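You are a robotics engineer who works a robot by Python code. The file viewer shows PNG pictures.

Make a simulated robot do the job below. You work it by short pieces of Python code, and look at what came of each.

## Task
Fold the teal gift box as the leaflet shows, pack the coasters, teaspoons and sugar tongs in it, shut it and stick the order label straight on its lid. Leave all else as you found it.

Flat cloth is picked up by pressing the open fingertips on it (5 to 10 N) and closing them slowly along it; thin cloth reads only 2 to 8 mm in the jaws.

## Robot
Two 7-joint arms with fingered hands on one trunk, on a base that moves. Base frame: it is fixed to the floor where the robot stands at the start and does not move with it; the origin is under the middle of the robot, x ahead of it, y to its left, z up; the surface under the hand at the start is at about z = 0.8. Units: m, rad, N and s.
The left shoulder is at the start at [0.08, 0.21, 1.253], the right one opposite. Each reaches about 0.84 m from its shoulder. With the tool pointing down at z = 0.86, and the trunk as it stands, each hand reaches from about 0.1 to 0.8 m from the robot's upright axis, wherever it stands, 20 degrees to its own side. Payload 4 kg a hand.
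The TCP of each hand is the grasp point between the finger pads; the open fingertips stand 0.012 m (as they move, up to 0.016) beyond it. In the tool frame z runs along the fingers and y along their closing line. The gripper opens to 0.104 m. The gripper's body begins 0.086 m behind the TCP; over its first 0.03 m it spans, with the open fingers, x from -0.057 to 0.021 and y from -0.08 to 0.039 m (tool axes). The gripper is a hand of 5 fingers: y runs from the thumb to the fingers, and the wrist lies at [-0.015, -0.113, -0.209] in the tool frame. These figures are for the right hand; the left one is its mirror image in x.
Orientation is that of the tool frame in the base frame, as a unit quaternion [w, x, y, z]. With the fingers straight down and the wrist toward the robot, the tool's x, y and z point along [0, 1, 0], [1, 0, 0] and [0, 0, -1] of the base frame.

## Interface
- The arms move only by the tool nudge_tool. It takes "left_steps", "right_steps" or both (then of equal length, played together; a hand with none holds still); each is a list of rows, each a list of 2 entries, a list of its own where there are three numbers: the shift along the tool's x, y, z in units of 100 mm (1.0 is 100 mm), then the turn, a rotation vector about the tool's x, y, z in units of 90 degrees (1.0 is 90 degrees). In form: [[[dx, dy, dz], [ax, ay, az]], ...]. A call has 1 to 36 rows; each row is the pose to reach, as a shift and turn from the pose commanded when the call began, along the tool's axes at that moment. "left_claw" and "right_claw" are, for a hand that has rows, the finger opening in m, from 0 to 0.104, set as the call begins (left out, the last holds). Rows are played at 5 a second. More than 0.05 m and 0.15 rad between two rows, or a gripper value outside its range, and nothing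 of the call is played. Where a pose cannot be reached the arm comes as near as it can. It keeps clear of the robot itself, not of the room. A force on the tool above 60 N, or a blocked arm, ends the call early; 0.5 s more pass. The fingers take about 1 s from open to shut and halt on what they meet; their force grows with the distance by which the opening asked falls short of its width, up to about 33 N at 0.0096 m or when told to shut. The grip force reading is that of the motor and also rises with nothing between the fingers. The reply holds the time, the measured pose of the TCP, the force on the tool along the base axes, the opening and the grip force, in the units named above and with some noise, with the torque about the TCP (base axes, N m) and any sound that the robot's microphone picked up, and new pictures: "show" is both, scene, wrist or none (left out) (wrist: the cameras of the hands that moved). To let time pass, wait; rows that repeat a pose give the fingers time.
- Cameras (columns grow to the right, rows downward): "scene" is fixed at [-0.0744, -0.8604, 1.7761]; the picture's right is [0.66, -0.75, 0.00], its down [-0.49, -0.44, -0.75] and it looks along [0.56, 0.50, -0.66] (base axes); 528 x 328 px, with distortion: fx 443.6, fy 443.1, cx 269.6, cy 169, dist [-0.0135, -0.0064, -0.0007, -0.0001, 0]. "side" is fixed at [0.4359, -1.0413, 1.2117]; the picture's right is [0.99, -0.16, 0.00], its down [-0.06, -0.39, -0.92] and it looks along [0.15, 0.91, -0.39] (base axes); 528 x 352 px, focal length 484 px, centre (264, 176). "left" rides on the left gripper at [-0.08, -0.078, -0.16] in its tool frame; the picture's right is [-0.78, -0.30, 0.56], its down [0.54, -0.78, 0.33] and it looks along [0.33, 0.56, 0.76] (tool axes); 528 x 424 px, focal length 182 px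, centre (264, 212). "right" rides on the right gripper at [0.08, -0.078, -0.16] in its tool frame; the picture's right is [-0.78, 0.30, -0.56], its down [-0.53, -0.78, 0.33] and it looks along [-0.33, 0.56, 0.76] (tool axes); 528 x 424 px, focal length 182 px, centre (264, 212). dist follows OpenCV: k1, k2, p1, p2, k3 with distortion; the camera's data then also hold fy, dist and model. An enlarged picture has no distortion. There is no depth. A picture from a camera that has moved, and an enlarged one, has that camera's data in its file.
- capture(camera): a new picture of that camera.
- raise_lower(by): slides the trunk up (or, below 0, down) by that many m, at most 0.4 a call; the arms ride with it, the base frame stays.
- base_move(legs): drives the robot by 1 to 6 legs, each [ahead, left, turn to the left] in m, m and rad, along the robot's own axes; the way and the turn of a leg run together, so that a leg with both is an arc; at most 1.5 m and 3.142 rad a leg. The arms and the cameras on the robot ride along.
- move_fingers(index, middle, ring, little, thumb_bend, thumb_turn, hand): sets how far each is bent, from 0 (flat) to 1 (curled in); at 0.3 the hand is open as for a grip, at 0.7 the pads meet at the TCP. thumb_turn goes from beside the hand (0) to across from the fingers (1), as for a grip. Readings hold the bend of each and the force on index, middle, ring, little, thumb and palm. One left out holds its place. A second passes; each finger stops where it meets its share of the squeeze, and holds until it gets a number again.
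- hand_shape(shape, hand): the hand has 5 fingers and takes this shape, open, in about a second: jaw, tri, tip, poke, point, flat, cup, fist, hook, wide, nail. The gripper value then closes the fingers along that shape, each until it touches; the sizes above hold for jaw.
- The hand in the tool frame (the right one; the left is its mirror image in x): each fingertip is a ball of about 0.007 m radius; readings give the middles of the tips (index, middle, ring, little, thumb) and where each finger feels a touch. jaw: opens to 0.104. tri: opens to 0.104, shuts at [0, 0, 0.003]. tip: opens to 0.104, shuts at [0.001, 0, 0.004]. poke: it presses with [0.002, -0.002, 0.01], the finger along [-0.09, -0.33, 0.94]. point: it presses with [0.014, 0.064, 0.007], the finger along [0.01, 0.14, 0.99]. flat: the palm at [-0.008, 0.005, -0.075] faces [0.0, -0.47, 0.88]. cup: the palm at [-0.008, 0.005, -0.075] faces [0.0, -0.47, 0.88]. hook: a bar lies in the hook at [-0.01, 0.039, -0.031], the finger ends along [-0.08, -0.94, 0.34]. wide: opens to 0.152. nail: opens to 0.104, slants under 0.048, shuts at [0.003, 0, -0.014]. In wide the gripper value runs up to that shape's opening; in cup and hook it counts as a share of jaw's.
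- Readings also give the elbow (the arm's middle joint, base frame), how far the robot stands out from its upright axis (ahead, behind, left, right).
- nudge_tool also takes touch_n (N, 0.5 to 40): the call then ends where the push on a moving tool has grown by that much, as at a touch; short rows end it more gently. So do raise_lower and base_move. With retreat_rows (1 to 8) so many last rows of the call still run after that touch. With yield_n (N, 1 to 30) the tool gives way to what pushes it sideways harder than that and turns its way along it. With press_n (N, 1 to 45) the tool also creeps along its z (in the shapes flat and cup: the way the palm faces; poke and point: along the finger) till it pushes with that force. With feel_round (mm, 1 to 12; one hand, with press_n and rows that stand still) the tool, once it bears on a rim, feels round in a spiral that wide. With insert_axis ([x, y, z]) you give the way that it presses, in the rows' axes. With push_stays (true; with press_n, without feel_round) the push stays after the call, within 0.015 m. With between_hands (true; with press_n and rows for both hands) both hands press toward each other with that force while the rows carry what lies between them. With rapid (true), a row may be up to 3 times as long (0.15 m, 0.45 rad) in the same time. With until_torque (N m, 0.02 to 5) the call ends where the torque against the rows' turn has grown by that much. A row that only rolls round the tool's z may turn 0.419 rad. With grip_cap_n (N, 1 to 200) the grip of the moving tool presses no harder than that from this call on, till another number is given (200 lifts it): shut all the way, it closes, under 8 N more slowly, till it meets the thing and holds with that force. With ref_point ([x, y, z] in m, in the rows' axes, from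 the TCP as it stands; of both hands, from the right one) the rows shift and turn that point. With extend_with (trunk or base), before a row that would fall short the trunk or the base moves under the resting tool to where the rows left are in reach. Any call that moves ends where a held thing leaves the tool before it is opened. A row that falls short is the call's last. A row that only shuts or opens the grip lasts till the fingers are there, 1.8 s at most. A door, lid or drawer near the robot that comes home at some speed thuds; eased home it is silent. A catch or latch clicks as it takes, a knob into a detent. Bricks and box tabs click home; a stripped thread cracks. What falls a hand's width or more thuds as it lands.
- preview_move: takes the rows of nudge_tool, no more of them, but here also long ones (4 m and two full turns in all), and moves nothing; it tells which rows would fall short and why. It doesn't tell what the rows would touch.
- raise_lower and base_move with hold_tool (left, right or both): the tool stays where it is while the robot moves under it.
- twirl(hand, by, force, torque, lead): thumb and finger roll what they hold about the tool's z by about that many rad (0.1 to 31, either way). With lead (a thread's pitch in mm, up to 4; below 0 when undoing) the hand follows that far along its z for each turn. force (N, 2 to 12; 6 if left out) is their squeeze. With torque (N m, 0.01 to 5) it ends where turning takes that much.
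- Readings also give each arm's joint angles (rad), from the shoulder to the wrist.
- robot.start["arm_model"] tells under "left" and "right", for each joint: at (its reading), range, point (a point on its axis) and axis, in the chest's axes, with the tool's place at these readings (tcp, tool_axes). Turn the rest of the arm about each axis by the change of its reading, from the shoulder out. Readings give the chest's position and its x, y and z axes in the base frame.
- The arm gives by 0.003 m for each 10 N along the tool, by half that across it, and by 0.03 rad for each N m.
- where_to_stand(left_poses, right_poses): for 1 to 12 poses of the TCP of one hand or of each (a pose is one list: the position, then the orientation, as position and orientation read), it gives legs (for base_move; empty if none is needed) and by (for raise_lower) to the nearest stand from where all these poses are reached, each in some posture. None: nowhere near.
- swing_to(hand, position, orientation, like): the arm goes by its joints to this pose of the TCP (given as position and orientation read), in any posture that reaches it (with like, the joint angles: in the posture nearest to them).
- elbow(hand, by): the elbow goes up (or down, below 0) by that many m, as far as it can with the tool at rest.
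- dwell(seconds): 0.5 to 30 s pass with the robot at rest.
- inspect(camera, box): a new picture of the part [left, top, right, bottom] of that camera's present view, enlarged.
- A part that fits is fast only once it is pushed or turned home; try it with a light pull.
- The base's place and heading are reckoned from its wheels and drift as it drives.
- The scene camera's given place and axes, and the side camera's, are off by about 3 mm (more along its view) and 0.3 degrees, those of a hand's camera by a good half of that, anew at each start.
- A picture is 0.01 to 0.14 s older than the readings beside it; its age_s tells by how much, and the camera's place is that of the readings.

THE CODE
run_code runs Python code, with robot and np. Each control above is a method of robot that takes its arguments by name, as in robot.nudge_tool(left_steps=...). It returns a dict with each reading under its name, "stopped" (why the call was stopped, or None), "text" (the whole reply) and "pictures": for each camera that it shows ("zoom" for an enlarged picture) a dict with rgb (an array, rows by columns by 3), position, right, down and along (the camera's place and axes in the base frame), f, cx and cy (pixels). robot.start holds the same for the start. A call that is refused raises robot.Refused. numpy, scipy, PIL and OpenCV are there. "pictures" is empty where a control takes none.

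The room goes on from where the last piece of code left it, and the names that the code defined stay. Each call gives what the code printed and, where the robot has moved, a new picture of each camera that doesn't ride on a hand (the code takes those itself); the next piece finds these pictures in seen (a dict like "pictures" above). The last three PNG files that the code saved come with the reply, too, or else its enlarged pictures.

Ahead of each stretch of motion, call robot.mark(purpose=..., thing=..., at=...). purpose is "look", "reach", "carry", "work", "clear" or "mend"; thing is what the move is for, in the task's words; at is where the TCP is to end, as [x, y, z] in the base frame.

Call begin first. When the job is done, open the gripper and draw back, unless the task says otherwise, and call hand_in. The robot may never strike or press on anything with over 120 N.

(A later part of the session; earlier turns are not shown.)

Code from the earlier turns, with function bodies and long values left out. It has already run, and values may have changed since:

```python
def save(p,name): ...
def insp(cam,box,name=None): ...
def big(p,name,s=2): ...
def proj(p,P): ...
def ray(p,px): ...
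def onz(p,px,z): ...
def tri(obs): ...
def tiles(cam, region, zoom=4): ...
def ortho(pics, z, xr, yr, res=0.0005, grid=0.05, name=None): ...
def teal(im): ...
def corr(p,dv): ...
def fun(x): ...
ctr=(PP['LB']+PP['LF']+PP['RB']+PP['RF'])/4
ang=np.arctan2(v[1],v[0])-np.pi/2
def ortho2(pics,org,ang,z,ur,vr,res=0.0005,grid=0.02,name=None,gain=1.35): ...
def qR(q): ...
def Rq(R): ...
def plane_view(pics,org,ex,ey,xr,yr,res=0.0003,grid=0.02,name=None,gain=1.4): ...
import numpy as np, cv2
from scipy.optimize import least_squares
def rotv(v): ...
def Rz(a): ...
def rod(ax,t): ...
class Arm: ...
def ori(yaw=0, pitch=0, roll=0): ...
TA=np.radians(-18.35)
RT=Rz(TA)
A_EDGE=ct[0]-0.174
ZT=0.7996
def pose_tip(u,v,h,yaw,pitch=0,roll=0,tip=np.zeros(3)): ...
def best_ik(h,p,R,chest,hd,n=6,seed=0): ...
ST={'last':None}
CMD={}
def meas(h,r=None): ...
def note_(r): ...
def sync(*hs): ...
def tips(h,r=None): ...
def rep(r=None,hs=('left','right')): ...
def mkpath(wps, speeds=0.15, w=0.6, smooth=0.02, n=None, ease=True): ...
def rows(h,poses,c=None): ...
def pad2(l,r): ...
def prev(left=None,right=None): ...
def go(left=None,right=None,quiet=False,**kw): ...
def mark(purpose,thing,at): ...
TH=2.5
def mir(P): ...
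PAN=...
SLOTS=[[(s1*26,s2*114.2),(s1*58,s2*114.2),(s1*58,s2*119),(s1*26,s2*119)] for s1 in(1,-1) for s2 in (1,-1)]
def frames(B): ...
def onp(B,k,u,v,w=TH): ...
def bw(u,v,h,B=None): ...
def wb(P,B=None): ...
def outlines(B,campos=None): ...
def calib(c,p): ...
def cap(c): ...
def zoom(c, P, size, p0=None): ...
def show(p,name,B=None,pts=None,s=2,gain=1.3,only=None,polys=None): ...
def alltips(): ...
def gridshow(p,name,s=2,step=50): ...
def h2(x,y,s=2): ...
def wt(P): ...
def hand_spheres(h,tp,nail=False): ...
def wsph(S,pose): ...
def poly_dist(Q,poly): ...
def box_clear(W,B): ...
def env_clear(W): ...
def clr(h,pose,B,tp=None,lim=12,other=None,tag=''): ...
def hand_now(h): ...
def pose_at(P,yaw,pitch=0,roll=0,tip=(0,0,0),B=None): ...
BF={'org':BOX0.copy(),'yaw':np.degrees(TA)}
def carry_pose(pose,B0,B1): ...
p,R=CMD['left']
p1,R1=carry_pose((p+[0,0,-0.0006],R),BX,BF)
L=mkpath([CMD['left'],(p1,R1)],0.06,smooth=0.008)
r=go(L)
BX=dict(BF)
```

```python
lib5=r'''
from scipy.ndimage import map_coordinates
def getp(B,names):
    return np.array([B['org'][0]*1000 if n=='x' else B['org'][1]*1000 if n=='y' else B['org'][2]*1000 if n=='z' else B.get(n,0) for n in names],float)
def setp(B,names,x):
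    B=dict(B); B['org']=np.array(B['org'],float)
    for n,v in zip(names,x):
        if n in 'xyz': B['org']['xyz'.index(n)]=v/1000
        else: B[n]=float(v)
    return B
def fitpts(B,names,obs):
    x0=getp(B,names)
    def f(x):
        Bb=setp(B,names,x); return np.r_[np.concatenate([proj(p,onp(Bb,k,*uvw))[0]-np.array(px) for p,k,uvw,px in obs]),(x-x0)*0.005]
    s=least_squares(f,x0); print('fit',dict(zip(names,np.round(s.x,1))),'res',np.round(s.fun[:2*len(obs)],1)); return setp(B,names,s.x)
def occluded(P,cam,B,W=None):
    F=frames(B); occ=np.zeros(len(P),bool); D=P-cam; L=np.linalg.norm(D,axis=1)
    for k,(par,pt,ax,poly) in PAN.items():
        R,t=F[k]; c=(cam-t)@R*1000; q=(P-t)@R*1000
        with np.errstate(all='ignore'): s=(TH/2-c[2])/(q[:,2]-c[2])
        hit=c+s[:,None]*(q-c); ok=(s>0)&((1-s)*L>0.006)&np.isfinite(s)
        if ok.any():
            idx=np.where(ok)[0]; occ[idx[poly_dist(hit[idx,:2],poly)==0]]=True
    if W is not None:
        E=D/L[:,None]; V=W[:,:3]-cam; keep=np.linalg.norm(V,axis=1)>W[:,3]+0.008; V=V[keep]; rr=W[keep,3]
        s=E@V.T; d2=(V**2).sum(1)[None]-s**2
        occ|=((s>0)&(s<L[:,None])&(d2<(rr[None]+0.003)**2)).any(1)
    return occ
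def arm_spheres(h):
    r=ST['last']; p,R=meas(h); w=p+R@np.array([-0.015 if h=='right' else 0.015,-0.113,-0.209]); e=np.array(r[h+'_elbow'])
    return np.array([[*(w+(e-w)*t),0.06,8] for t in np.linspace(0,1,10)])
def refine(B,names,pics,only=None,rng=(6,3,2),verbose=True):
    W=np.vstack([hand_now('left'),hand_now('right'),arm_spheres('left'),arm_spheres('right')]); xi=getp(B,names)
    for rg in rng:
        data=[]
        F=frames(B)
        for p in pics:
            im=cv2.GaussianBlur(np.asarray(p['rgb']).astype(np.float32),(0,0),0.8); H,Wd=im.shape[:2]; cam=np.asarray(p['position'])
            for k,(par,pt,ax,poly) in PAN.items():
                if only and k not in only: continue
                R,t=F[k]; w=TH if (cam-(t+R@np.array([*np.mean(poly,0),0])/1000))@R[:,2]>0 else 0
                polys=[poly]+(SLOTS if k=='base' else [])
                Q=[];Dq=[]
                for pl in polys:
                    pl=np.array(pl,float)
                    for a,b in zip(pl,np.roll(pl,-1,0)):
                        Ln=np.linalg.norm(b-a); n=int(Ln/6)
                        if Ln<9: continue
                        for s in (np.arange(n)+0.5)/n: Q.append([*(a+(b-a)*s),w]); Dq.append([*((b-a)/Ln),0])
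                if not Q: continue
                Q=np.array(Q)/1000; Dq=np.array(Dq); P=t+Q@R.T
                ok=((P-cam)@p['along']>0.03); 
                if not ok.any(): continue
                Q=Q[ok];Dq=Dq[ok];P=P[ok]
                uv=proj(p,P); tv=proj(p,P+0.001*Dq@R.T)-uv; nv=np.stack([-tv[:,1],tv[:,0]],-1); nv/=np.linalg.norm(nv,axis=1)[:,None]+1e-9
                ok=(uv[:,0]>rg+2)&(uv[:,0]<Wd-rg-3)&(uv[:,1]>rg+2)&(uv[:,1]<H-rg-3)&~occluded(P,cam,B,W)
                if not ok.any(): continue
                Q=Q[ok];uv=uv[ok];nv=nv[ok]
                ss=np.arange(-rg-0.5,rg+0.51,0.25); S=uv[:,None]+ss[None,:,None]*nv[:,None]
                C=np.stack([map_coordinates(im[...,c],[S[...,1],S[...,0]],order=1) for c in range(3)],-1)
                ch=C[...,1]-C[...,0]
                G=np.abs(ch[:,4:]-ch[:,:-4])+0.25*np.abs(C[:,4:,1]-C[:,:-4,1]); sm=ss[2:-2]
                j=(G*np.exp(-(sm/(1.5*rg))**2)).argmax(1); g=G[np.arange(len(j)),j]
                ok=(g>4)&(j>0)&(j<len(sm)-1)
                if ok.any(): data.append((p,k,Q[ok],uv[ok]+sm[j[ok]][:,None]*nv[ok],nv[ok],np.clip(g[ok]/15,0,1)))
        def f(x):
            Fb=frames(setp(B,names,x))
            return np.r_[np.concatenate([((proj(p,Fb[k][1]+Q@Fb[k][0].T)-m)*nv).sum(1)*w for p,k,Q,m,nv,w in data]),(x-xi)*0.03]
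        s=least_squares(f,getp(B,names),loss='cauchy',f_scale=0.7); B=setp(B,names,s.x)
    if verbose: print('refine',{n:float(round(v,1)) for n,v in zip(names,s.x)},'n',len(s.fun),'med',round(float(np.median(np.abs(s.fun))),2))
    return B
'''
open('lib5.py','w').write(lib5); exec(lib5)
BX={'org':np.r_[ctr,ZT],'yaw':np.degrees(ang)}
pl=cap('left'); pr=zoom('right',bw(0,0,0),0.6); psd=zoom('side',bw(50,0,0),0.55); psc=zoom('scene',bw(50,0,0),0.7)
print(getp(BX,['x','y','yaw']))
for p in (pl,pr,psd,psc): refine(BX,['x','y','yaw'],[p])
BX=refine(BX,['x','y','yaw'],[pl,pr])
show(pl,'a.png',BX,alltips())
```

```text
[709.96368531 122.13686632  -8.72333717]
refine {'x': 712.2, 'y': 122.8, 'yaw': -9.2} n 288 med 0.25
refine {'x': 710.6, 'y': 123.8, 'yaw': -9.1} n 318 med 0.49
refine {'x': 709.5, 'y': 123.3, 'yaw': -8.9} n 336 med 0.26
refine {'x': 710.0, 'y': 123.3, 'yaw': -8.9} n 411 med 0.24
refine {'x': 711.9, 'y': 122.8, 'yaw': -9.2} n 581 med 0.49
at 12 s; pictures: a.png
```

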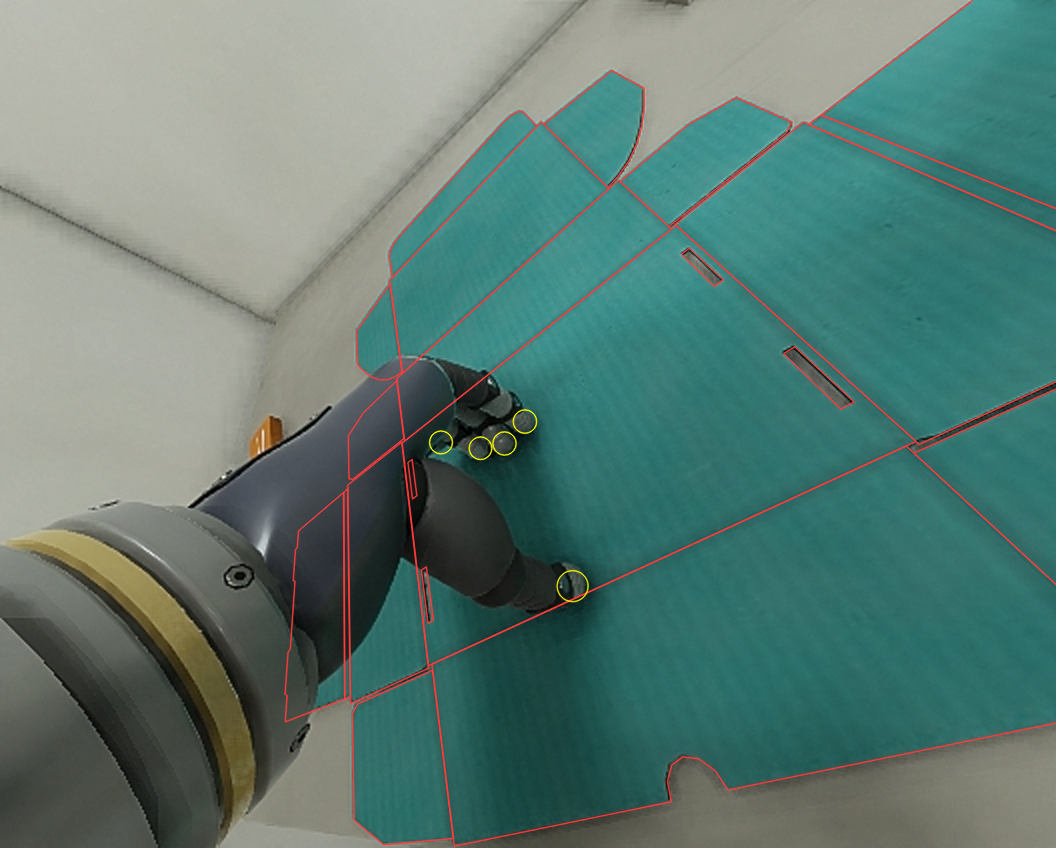

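```python
sync('left')
L=[pose_at((-20,15,19),0,0.6),pose_at((-14,15,20),0,0.6),pose_at((-10,15,19),0,0.6),pose_at((-9,15,16),0,0.6),pose_at((-9,15,13),0,0.6),pose_at((-9,15,11),0,0.6),pose_at((-9,15,10),0,0.6)]
mark('mend','teal gift box',L[-1][0])
r=go(L,left_claw=0.104)
print(r.get('left_touch'),r['left_moment'],r['left_grip_force']); print(np.round(wb(tips('left')),1))
```

```text
left rows 7 err mm [ 0.7 -0.4  3.7] deg [ 0.1 -0.8  0.1]
t 13.5 stopped None
  left p [0.7061 0.1387 0.8133] F [-1.1, 0.6, 5.5] w 0.098 ff [0.1, 4.8, 0.0, 0.0, 0.7, 0.1] q [ 0.02  0.24 -0.    1.48 -0.   -1.04  0.  ]
  > left joints allow a turn about the tool's z of: [2.269, -2.443]
[None, [0.0094, 0.0623, 0.0109], None, None, [0.0005, -0.0602, 0.0081]] [0.05, -0.27, -0.03] 0.1
[[ 48.4   8.8  11.9]
 [ 51.   26.5  11. ]
 [ 51.5  42.9  15.2]
 [ 48.3  58.9  34.6]
 [-67.7  14.7  10.4]]
at 14 s; pictures: scene, side
```

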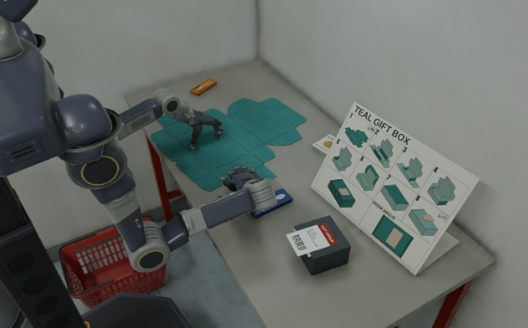

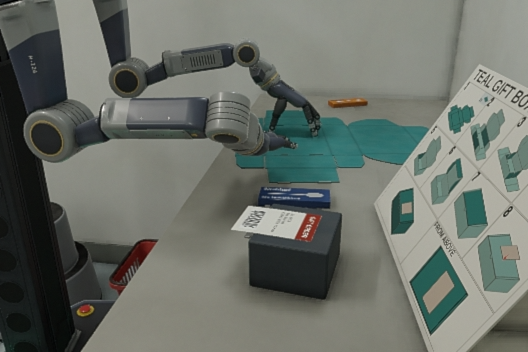

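```python
pa_=pose_at((-9,15,8.8),0,1.5)
p1=pose_at((-9,15,8.8),0,1.5,B=BF)
L=[pa_]+mkpath([pa_,p1],0.06,smooth=0.008)
mark('work','teal gift box',p1[0])
r=go(L)
print(r.get('left_touch'))
pl=cap('left'); pr=cap('right')
if not r['stopped']: BX=dict(BF)
show(pl,'a.png',BX,alltips()); show(pr,'b.png',BX,alltips())
```

```text
left rows 15 err mm [ 3.8 -1.9  5.6] deg [ 0.3 -0.4  0.3]
t 17.0 stopped None
  left p [0.5828 0.1795 0.814 ] F [3.7, -0.4, 9.4] w 0.0945 ff [0.0, 1.7, 0.1, 0.1, 7.5, 0.0] q [ 0.11 -0.18  0.08  1.88  0.24 -1.06 -0.37]
  > left joints allow a turn about the tool's z of: [3.665, -1.92]
[None, [0.0066, 0.0635, 0.0114], None, None, [-0.0047, -0.0576, 0.0102]]
at 18 s; pictures: scene, side, a.png, b.png
```

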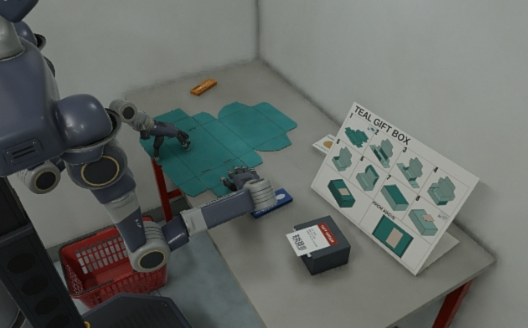

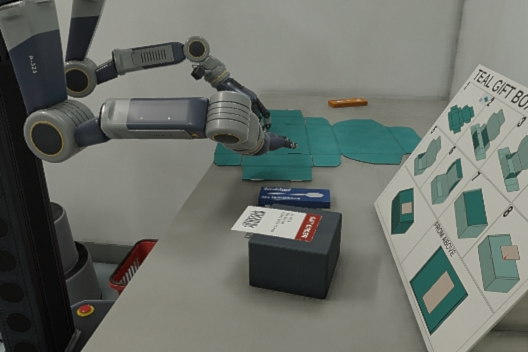

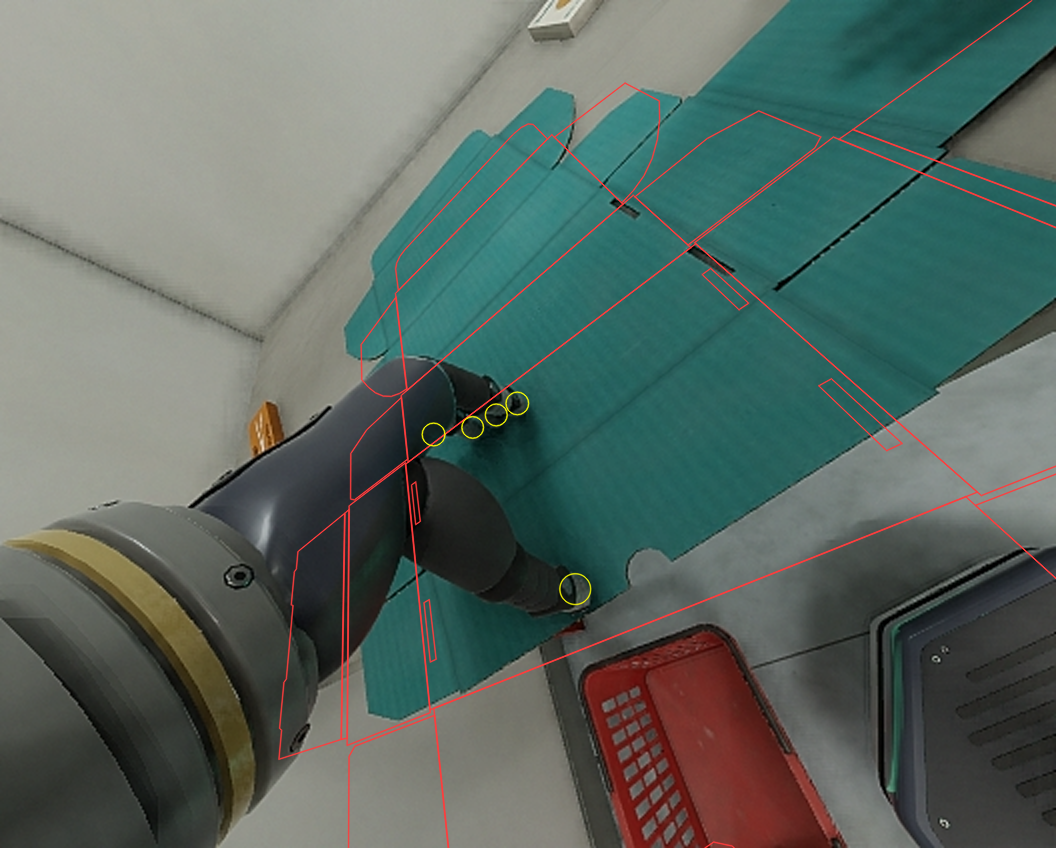

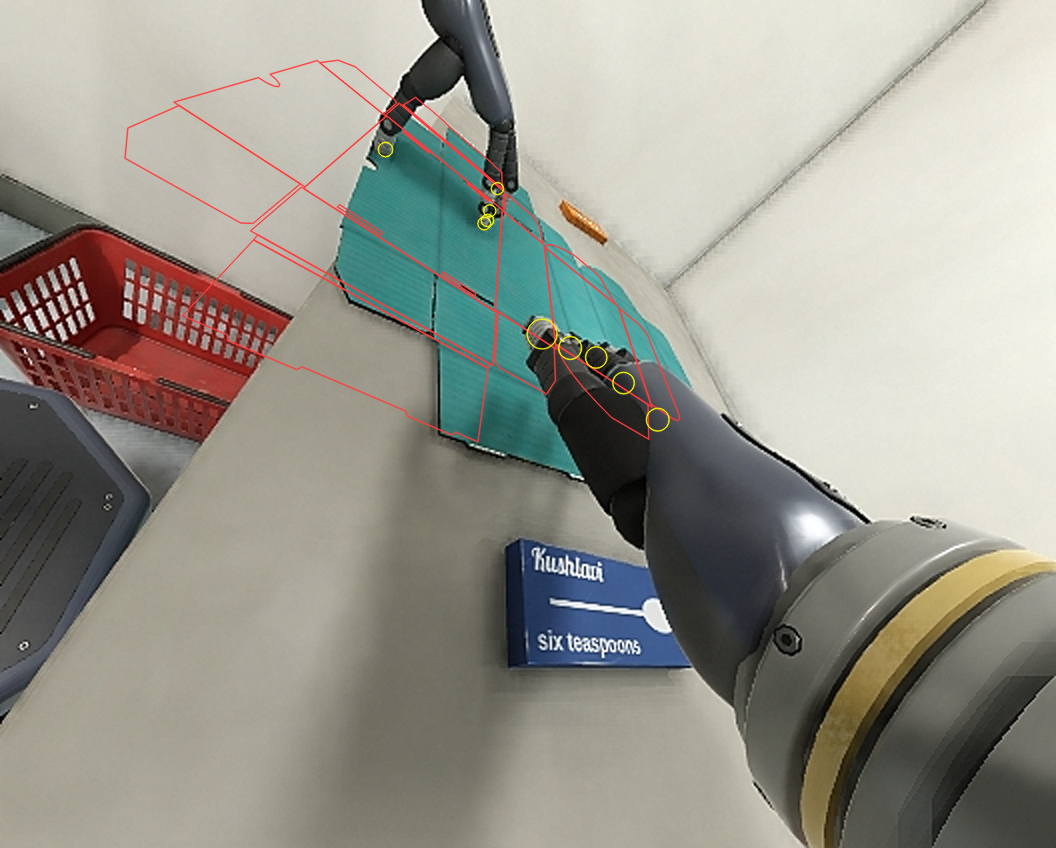

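```python
BX=fitpts(BX,['x','y','yaw'],[(pl,'base',(42,-116.6,TH),h2(625,208)),(pl,'base',(-42,-116.6,TH),h2(711,259)),(pl,'front',(-152,-120,TH),h2(937,392)),(pl,'front',(-152,120,TH),h2(466,692))])
psd=zoom('side',bw(50,0,0),0.55); psc=zoom('scene',bw(50,0,0),0.7)
for p in (pl,pr,psd,psc): refine(BX,['x','y','yaw'],[p])
BX=refine(BX,['x','y','yaw'],[pl,pr])
print(wt(BX['org']),A_EDGE); print(np.round(wb(tips('left')),1)); print(r['left_fingertips'],r['left_bend'])
edge=np.array([RT@[A_EDGE,b,ZT] for b in (-0.3,0.1,0.3,0.5,0.8)])
show(pl,'a.png',BX,alltips(),polys=[edge]); show(zoom('right',bw(-80,15,20),0.2),'b.png',None,tips('left'))
```

```text
fit {'x': np.float64(666.6), 'y': np.float64(136.0), 'yaw': np.float64(-11.2)} res [ 0.5  0.6 -0.   1.2  0.9 -1.8 -3.   0.2]
refine {'x': 666.5, 'y': 135.1, 'yaw': -10.8} n 303 med 0.35
refine {'x': 665.2, 'y': 139.9, 'yaw': -11.0} n 417 med 0.39
refine {'x': 664.1, 'y': 139.7, 'yaw': -10.8} n 313 med 0.28
refine {'x': 664.1, 'y': 138.0, 'yaw': -10.7} n 398 med 0.26
refine {'x': 666.5, 'y': 139.5, 'yaw': -11.3} n 720 med 0.4
[0.58871799 0.34222598 0.7996    ] 0.46141158310245917
[[ -34.4   10.2   13.1]
 [ -28.5   27.    11.9]
 [ -27.3   43.7   16.5]
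 [ -28.7   59.9   35.9]
 [-142.1   28.9    9.8]]
[[-0.006, 0.0566, 0.0031], [0.0113, 0.0604, 0.0045], [0.0281, 0.0598, 0.0], [0.0441, 0.0571, -0.0194], [-0.0002, -0.0526, 0.0029]] [0.31, 0.29, 0.3, 0.3, 0.36, 0.97]
at 23 s; pictures: a.png, b.png
```

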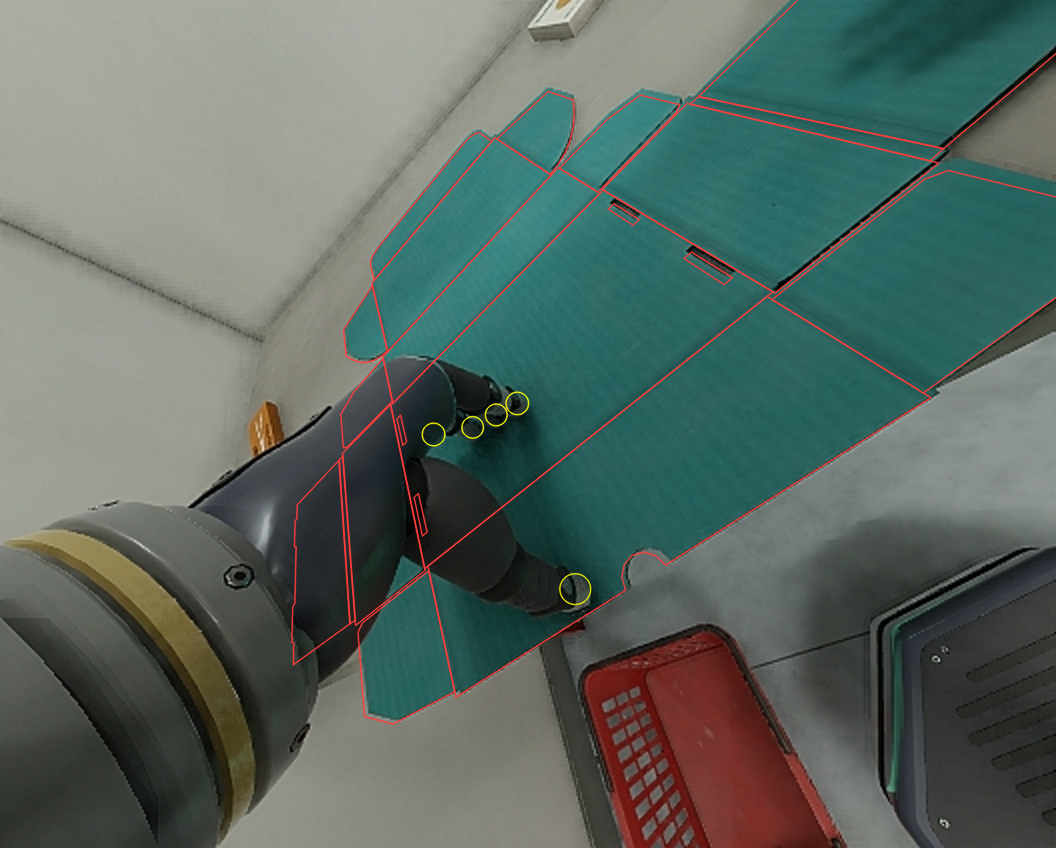

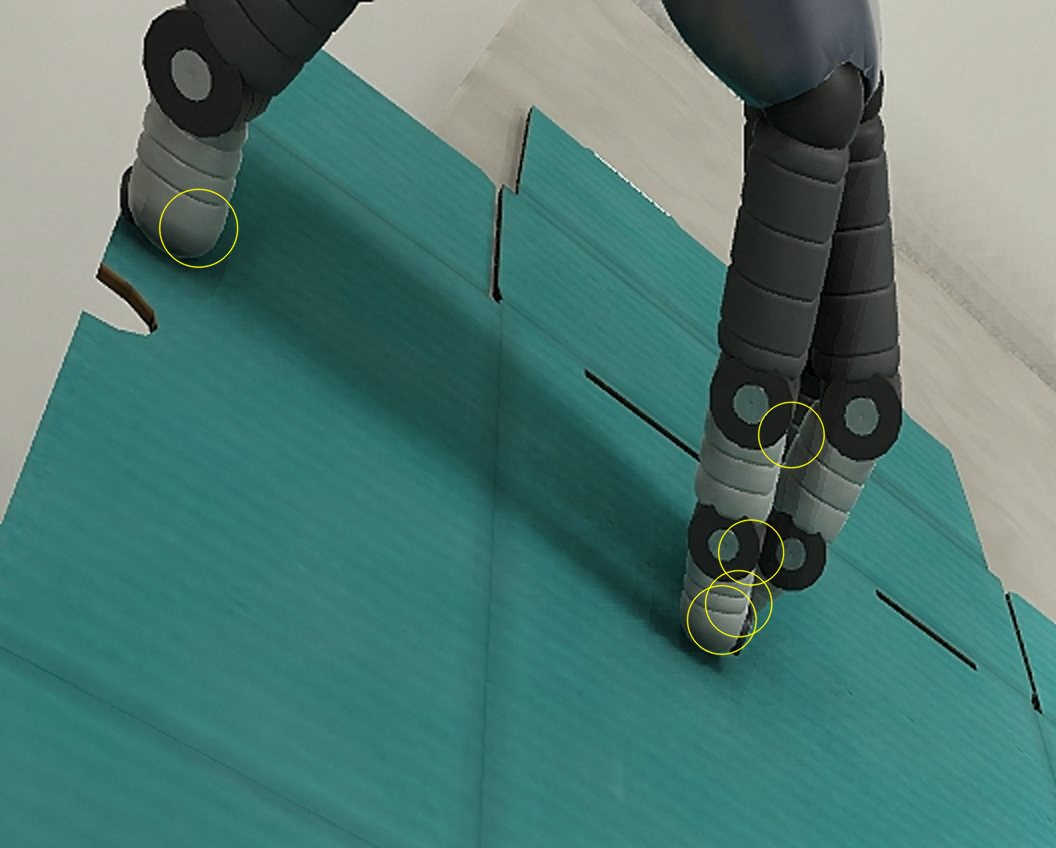

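```python
BX=setp(BX,['x','y','yaw'],[665.2,139.0,-10.9])
sync('left'); p,R=CMD['left']
pt=pose_at((14,15,22),0,0)
L=mkpath([CMD['left'],(p+[0,0,0.012],R),pt],[0.05,0.12],smooth=0.006)
mark('mend','teal gift box',pt[0])
r=go(L)
r=note_(robot.hand_shape(shape='wide',hand='left')); rep(r,['left']); print(r['left_fingertips'],r['left_bend'])
pl=cap('left'); pr=cap('right')
for p in (pl,pr): refine(BX,['x','y','yaw'],[p])
BX=refine(BX,['x','y','yaw'],[pl,pr])
print(np.round(wb(tips('left')),1))
show(pl,'a.png',BX,alltips(),polys=[edge]); show(zoom('right',bw(14,15,30),0.3),'b.png',None,tips('left'))
```

```text
left rows 7 err mm [-3.8  1.7 -5.5] deg [-0.3  0.2 -0.5]
t 25.5 stopped None
  left p [0.678  0.1528 0.8161] F [0.6, 0.1, -0.1] w 0.0989 ff [0.1, 0.0, 0.1, 0.1, 0.1, 0.0] q [ 0.05  0.16  0.02  1.58  0.06 -1.1  -0.1 ]
  > left joints allow a turn about the tool's z of: [2.967, -2.967]
t 26.4 stopped None
  left p [0.6784 0.1543 0.8142] F [-0.6, 0.1, -0.4] w 0.1507 ff [0.1, 0.0, 0.0, 0.1, 0.0, 0.0] q [ 0.05  0.16  0.02  1.58  0.06 -1.1  -0.1 ]
[[-0.0055, 0.0808, -0.0126], [0.0107, 0.0809, -0.0113], [0.0276, 0.0785, -0.013], [0.0455, 0.0746, -0.0331], [-0.0003, -0.0832, -0.0153]] [0.16, 0.17, 0.16, 0.05, 0.0, 1.0]
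refine {'x': 665.3, 'y': 136.6, 'yaw': -11.1} n 247 med 0.24
refine {'x': 664.1, 'y': 139.3, 'yaw': -10.9} n 428 med 0.33
refine {'x': 664.8, 'y': 137.0, 'yaw': -11.1} n 660 med 0.35
[[ 90.8  13.9  27.3]
 [ 90.9  30.1  25.9]
 [ 88.6  47.   27.5]
 [ 84.7  65.   47.5]
 [-73.2  19.7  29.9]]
at 26 s; pictures: scene, side, a.png, b.png
```

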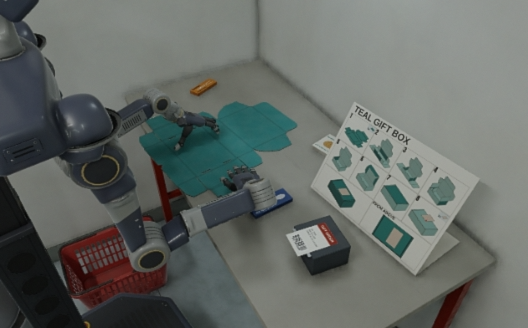

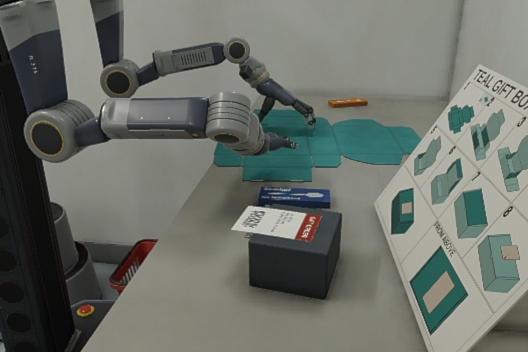

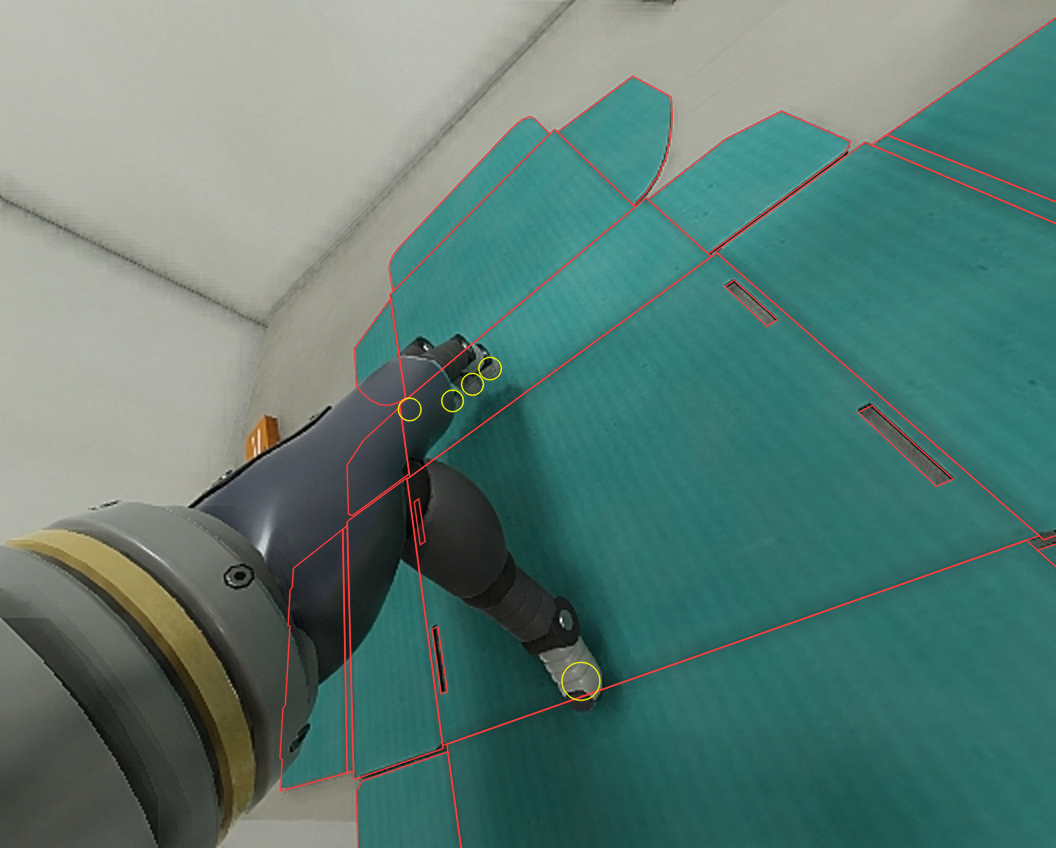

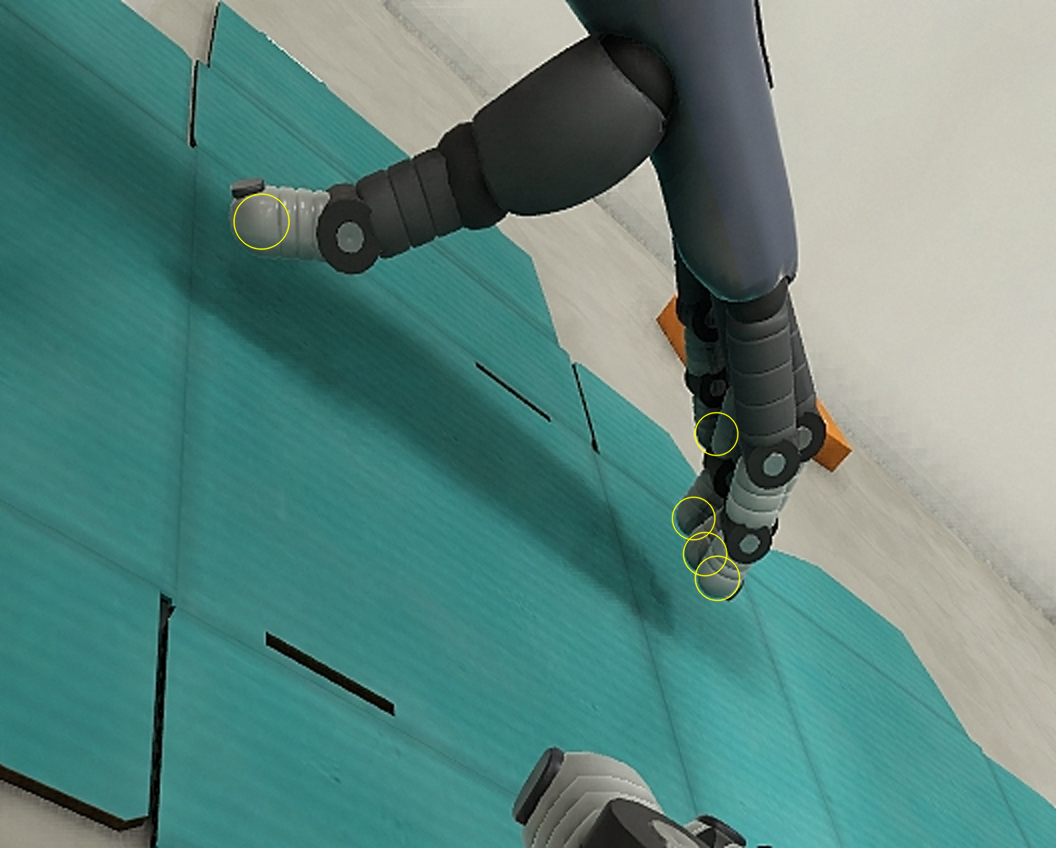

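```python
r=note_(robot.move_fingers(hand='left',index=0.03,middle=0.05,ring=0.04))
sync('left'); print(r['left_fingertips'],r['left_bend'])
tp=np.array(r['left_fingertips']); print(np.round(wb(tips('left')),1))
show(zoom('right',bw(14,15,30),0.3),'b.png',None,tips('left'))
```

```text
[[-0.0105, 0.093, -0.02], [0.0108, 0.0925, -0.0088], [0.0313, 0.093, -0.0189], [0.046, 0.0776, -0.0379], [0.0009, -0.0836, -0.0157]] [0.02, 0.09, 0.04, 0.0, 0.0, 1.0]
[[102.9   8.9  34.7]
 [102.5  30.1  23.4]
 [103.1  50.7  33.4]
 [ 87.7  65.6  52.3]
 [-73.6  21.   30.2]]
at 28 s; pictures: scene, side, b.png
```

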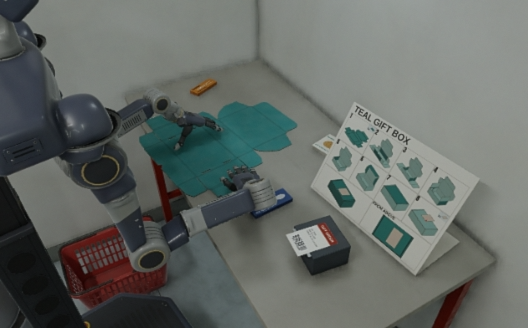

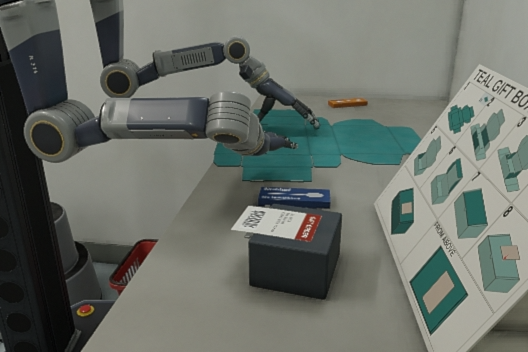

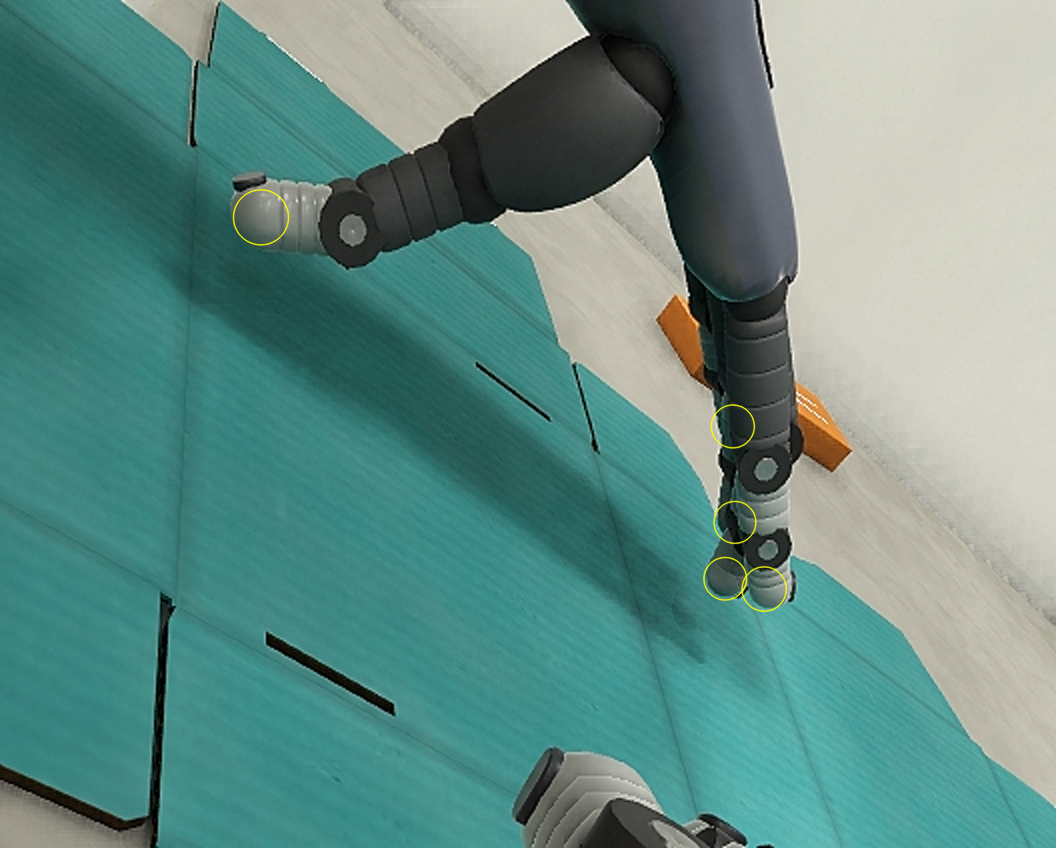

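```python
L=[pose_at((12,12,10),0,0.5),pose_at((14,12,3),0,1.2),pose_at((15,12,-2),0,1.5),pose_at((15,12,-5),0,1.5),pose_at((15,12,-6.5),0,1.5)]
mark('reach','teal gift box',L[-1][0])
r=go(L)
print(r['left_fingertips'],r['left_bend'],r.get('left_touch')); print(np.round(wb(tips('left')),1))
```

```text
left rows 5 err mm [-1.3 -1.3  2.2] deg [0.2 0.1 0. ]
t 28.9 stopped None
  left p [0.6805 0.1445 0.7953] F [0.7, -0.2, 2.2] w 0.1617 ff [0.0, 0.0, 0.0, 0.1, 2.3, 0.0] q [ 0.04  0.14  0.    1.52  0.04 -1.   -0.07]
  > left joints allow a turn about the tool's z of: [2.967, -2.967]
[[-0.011, 0.0914, -0.0187], [0.011, 0.1007, -0.013], [0.0313, 0.093, -0.0189], [0.046, 0.0776, -0.0379], [0.0009, -0.0836, -0.0157]] [0.02, 0.05, 0.04, 0.0, 0.0, 1.0] [None, None, None, None, [0.0003, -0.0853, -0.01]]
[[104.9  -0.6  16.5]
 [114.3  21.4  11.1]
 [106.5  41.7  16.9]
 [ 90.6  56.3  35.6]
 [-70.   11.3   9.4]]
at 29 s; pictures: scene, side
```

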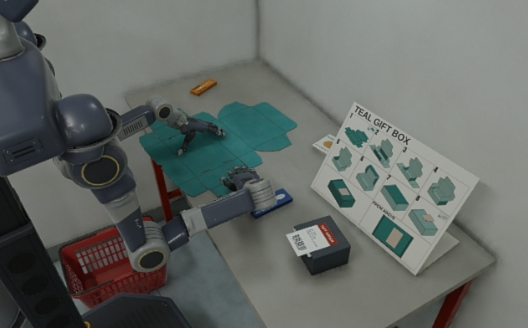

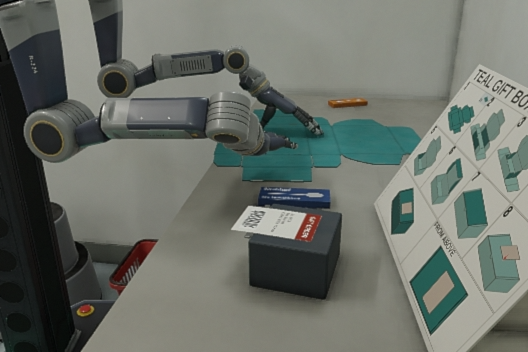

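```python
BF={'org':RT@np.array([A_EDGE+0.039,wt(BX['org'])[1],ZT]),'yaw':np.degrees(TA)}
pa_=pose_at((15,12,-9.0),0,0.1)
p1=pose_at((15,12,-9.0),0,0.1,B=BF)
L=[pose_at((15,12,-8),0,0.7),pa_]+mkpath([pa_,p1],0.05,smooth=0.006)
mark('work','teal gift box',p1[0])
r=go(L)
print(r.get('left_touch'))
pl=cap('left'); pr=cap('right')
BXo=dict(BX)
if not r['stopped']: BX=dict(BF)
show(pl,'a.png',BX,alltips(),polys=[edge]); show(pr,'b.png',BX,alltips())
```

```text
left rows 14 err mm [ 1.  -2.1  3.2] deg [0.4 0.  0.3]
t 32.1 stopped None
  left p [0.6008 0.1691 0.7938] F [-0.2, -0.3, 5.1] w 0.1614 ff [0.0, 2.4, 0.0, 0.1, 1.9, 0.0] q [ 0.09 -0.1   0.05  1.76  0.2  -1.04 -0.32]
  > left joints allow a turn about the tool's z of: [3.491, -2.094]
[None, [0.0109, 0.1008, -0.0084], None, None, [0.0006, -0.0839, -0.0087]]
at 32 s; pictures: scene, side, a.png, b.png
```

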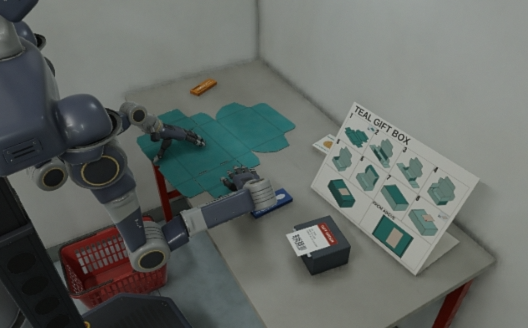

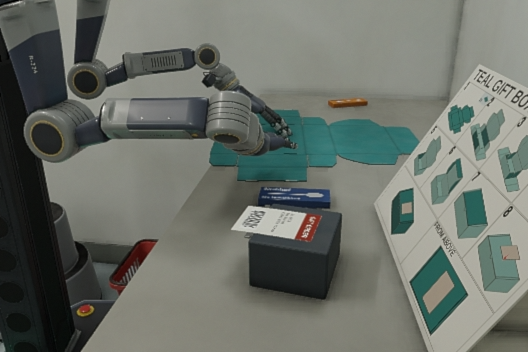

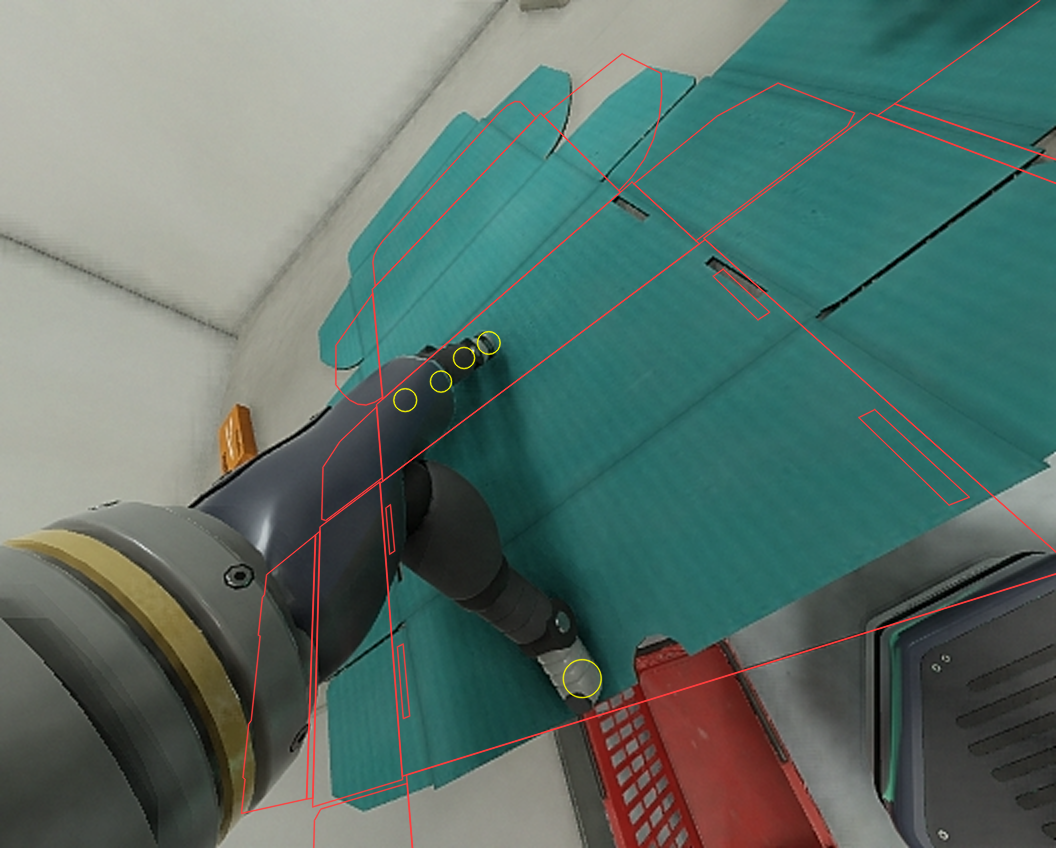

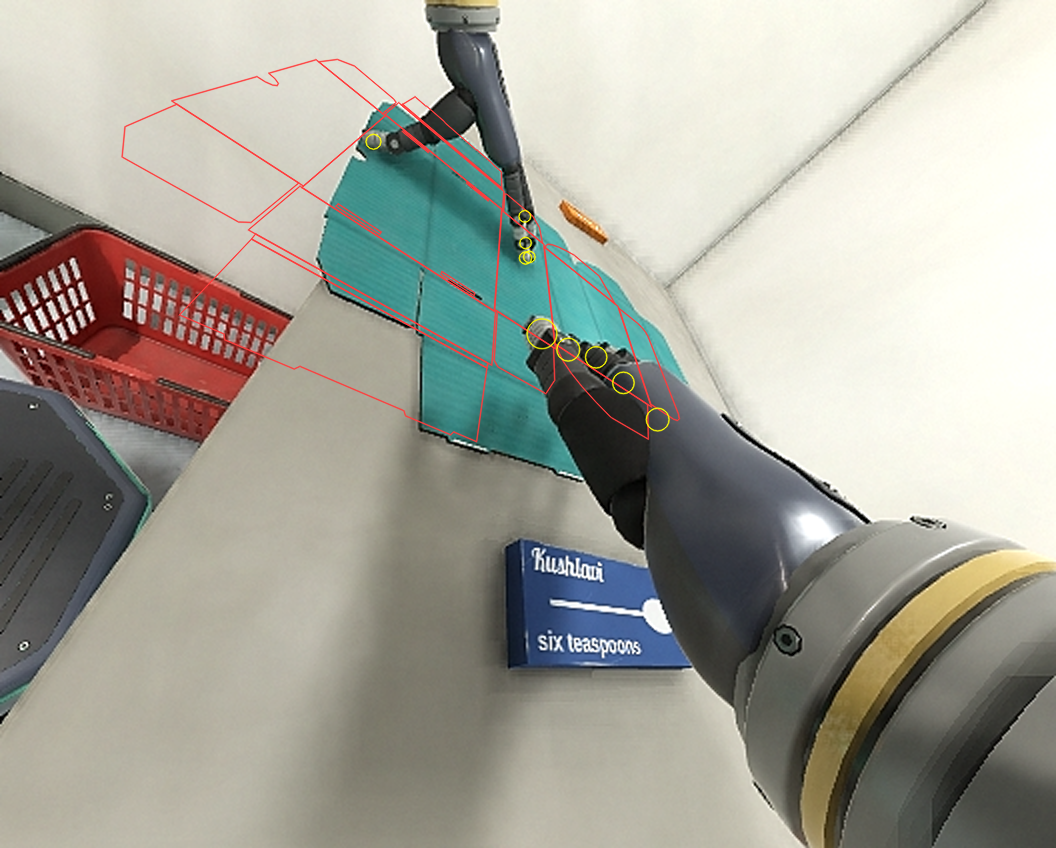

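```python
BX=fitpts(BXo,['x','y','yaw'],[(pl,'base',(42,-116.6,TH),h2(631,208)),(pl,'base',(-42,-116.6,TH),h2(737,276)),(pl,'front',(-152,-120,TH),h2(1049,465)),(pl,'front',(-152,120,TH),h2(436,787))])
psd=zoom('side',bw(50,0,0),0.55); psc=zoom('scene',bw(50,0,0),0.7)
for p in (pl,pr,psd,psc): refine(BX,['x','y','yaw'],[p])
BX=refine(BX,['x','y','yaw'],[pl,pr])
print(wt(BX['org']),A_EDGE); print(np.round(wb(tips('left')),1))
show(pl,'a.png',BX,alltips(),polys=[edge])
```

```text
fit {'x': np.float64(656.6), 'y': np.float64(140.1), 'yaw': np.float64(-11.6)} res [-0.1 -0.5 -0.9 -0.2  0.4  0.1 -0.3  0. ]
refine {'x': 656.3, 'y': 140.7, 'yaw': -11.4} n 294 med 0.25
refine {'x': 654.9, 'y': 141.6, 'yaw': -11.3} n 362 med 0.29
refine {'x': 654.6, 'y': 140.5, 'yaw': -11.1} n 297 med 0.25
refine {'x': 655.0, 'y': 140.7, 'yaw': -11.1} n 376 med 0.25
refine {'x': 656.2, 'y': 140.7, 'yaw': -11.4} n 653 med 0.25
[0.57855426 0.34018464 0.7996    ] 0.46141158310245917
[[  29.5   -5.3   13.9]
 [  41.7   16.3    9.5]
 [  36.1   37.    13.2]
 [  22.5   53.3   32.3]
 [-142.9   27.4   10. ]]
at 32 s; pictures: a.png
```

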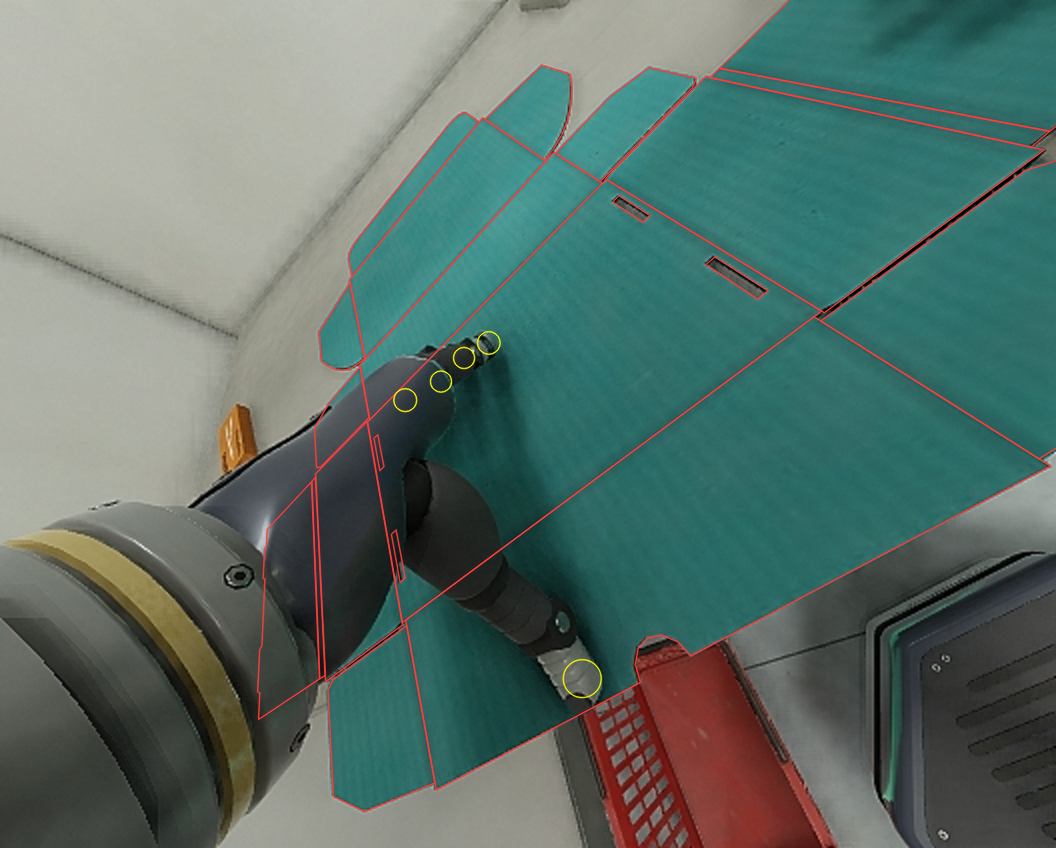

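```python
p,R=CMD['left']
pt=pose_at((15,12,-7),0,0.1)
L=mkpath([CMD['left'],(p+[0,0,0.016],R),pose_at((15,12,8),0,0.1),pt],[0.06,0.12,0.04],smooth=0.006)
mark('mend','teal gift box',pt[0])
r=go(L)
BF={'org':RT@np.array([A_EDGE+0.039,wt(BX['org'])[1],ZT]),'yaw':np.degrees(TA)}
def lerpB(B0,B1,t):
    B=dict(B0); B['org']=np.array(B0['org'])*(1-t)+np.array(B1['org'])*t; B['yaw']=B0['yaw']*(1-t)+B1['yaw']*t; return B
BM=lerpB(BX,BF,0.32)
p1=pose_at((15,12,-7),0,0.1,B=BM)
L=[pt]*3+mkpath([pt,p1],0.035,smooth=0.003)
mark('work','teal gift box',p1[0])
r=go(L,press_n=12)
print(r.get('left_touch'))
pl=cap('left'); pr=cap('right')
show(pl,'a.png',BM,alltips(),polys=[edge]); show(pr,'b.png',BM,alltips())
```

```text
left rows 9 err mm [-73.9  20.9   6. ] deg [ 0.3  0.2 -6.7]
t 33.1 stopped stopped in row 3 (left hand): the held thing left the tool; the commanded pose is now the measured one
  left p [0.5994 0.1705 0.7986] F [0.2, 0.1, -0.3] w 0.1611 ff [0.1, 0.0, 0.1, 0.0, 0.0, 0.0] q [ 0.09 -0.1   0.05  1.78  0.19 -1.06 -0.32]
  > left joints allow a turn about the tool's z of: [3.491, -3.665]
  > stopped in row 3 (left hand): the held thing left the tool; the commanded pose is now the measured one
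Traceback (most recent call last):
  File "code36", line 13, in <module>
    r=go(L,press_n=12)
Refused: row 1 steps farther than a row can; nothing moved
at 33 s; pictures: scene, side
```

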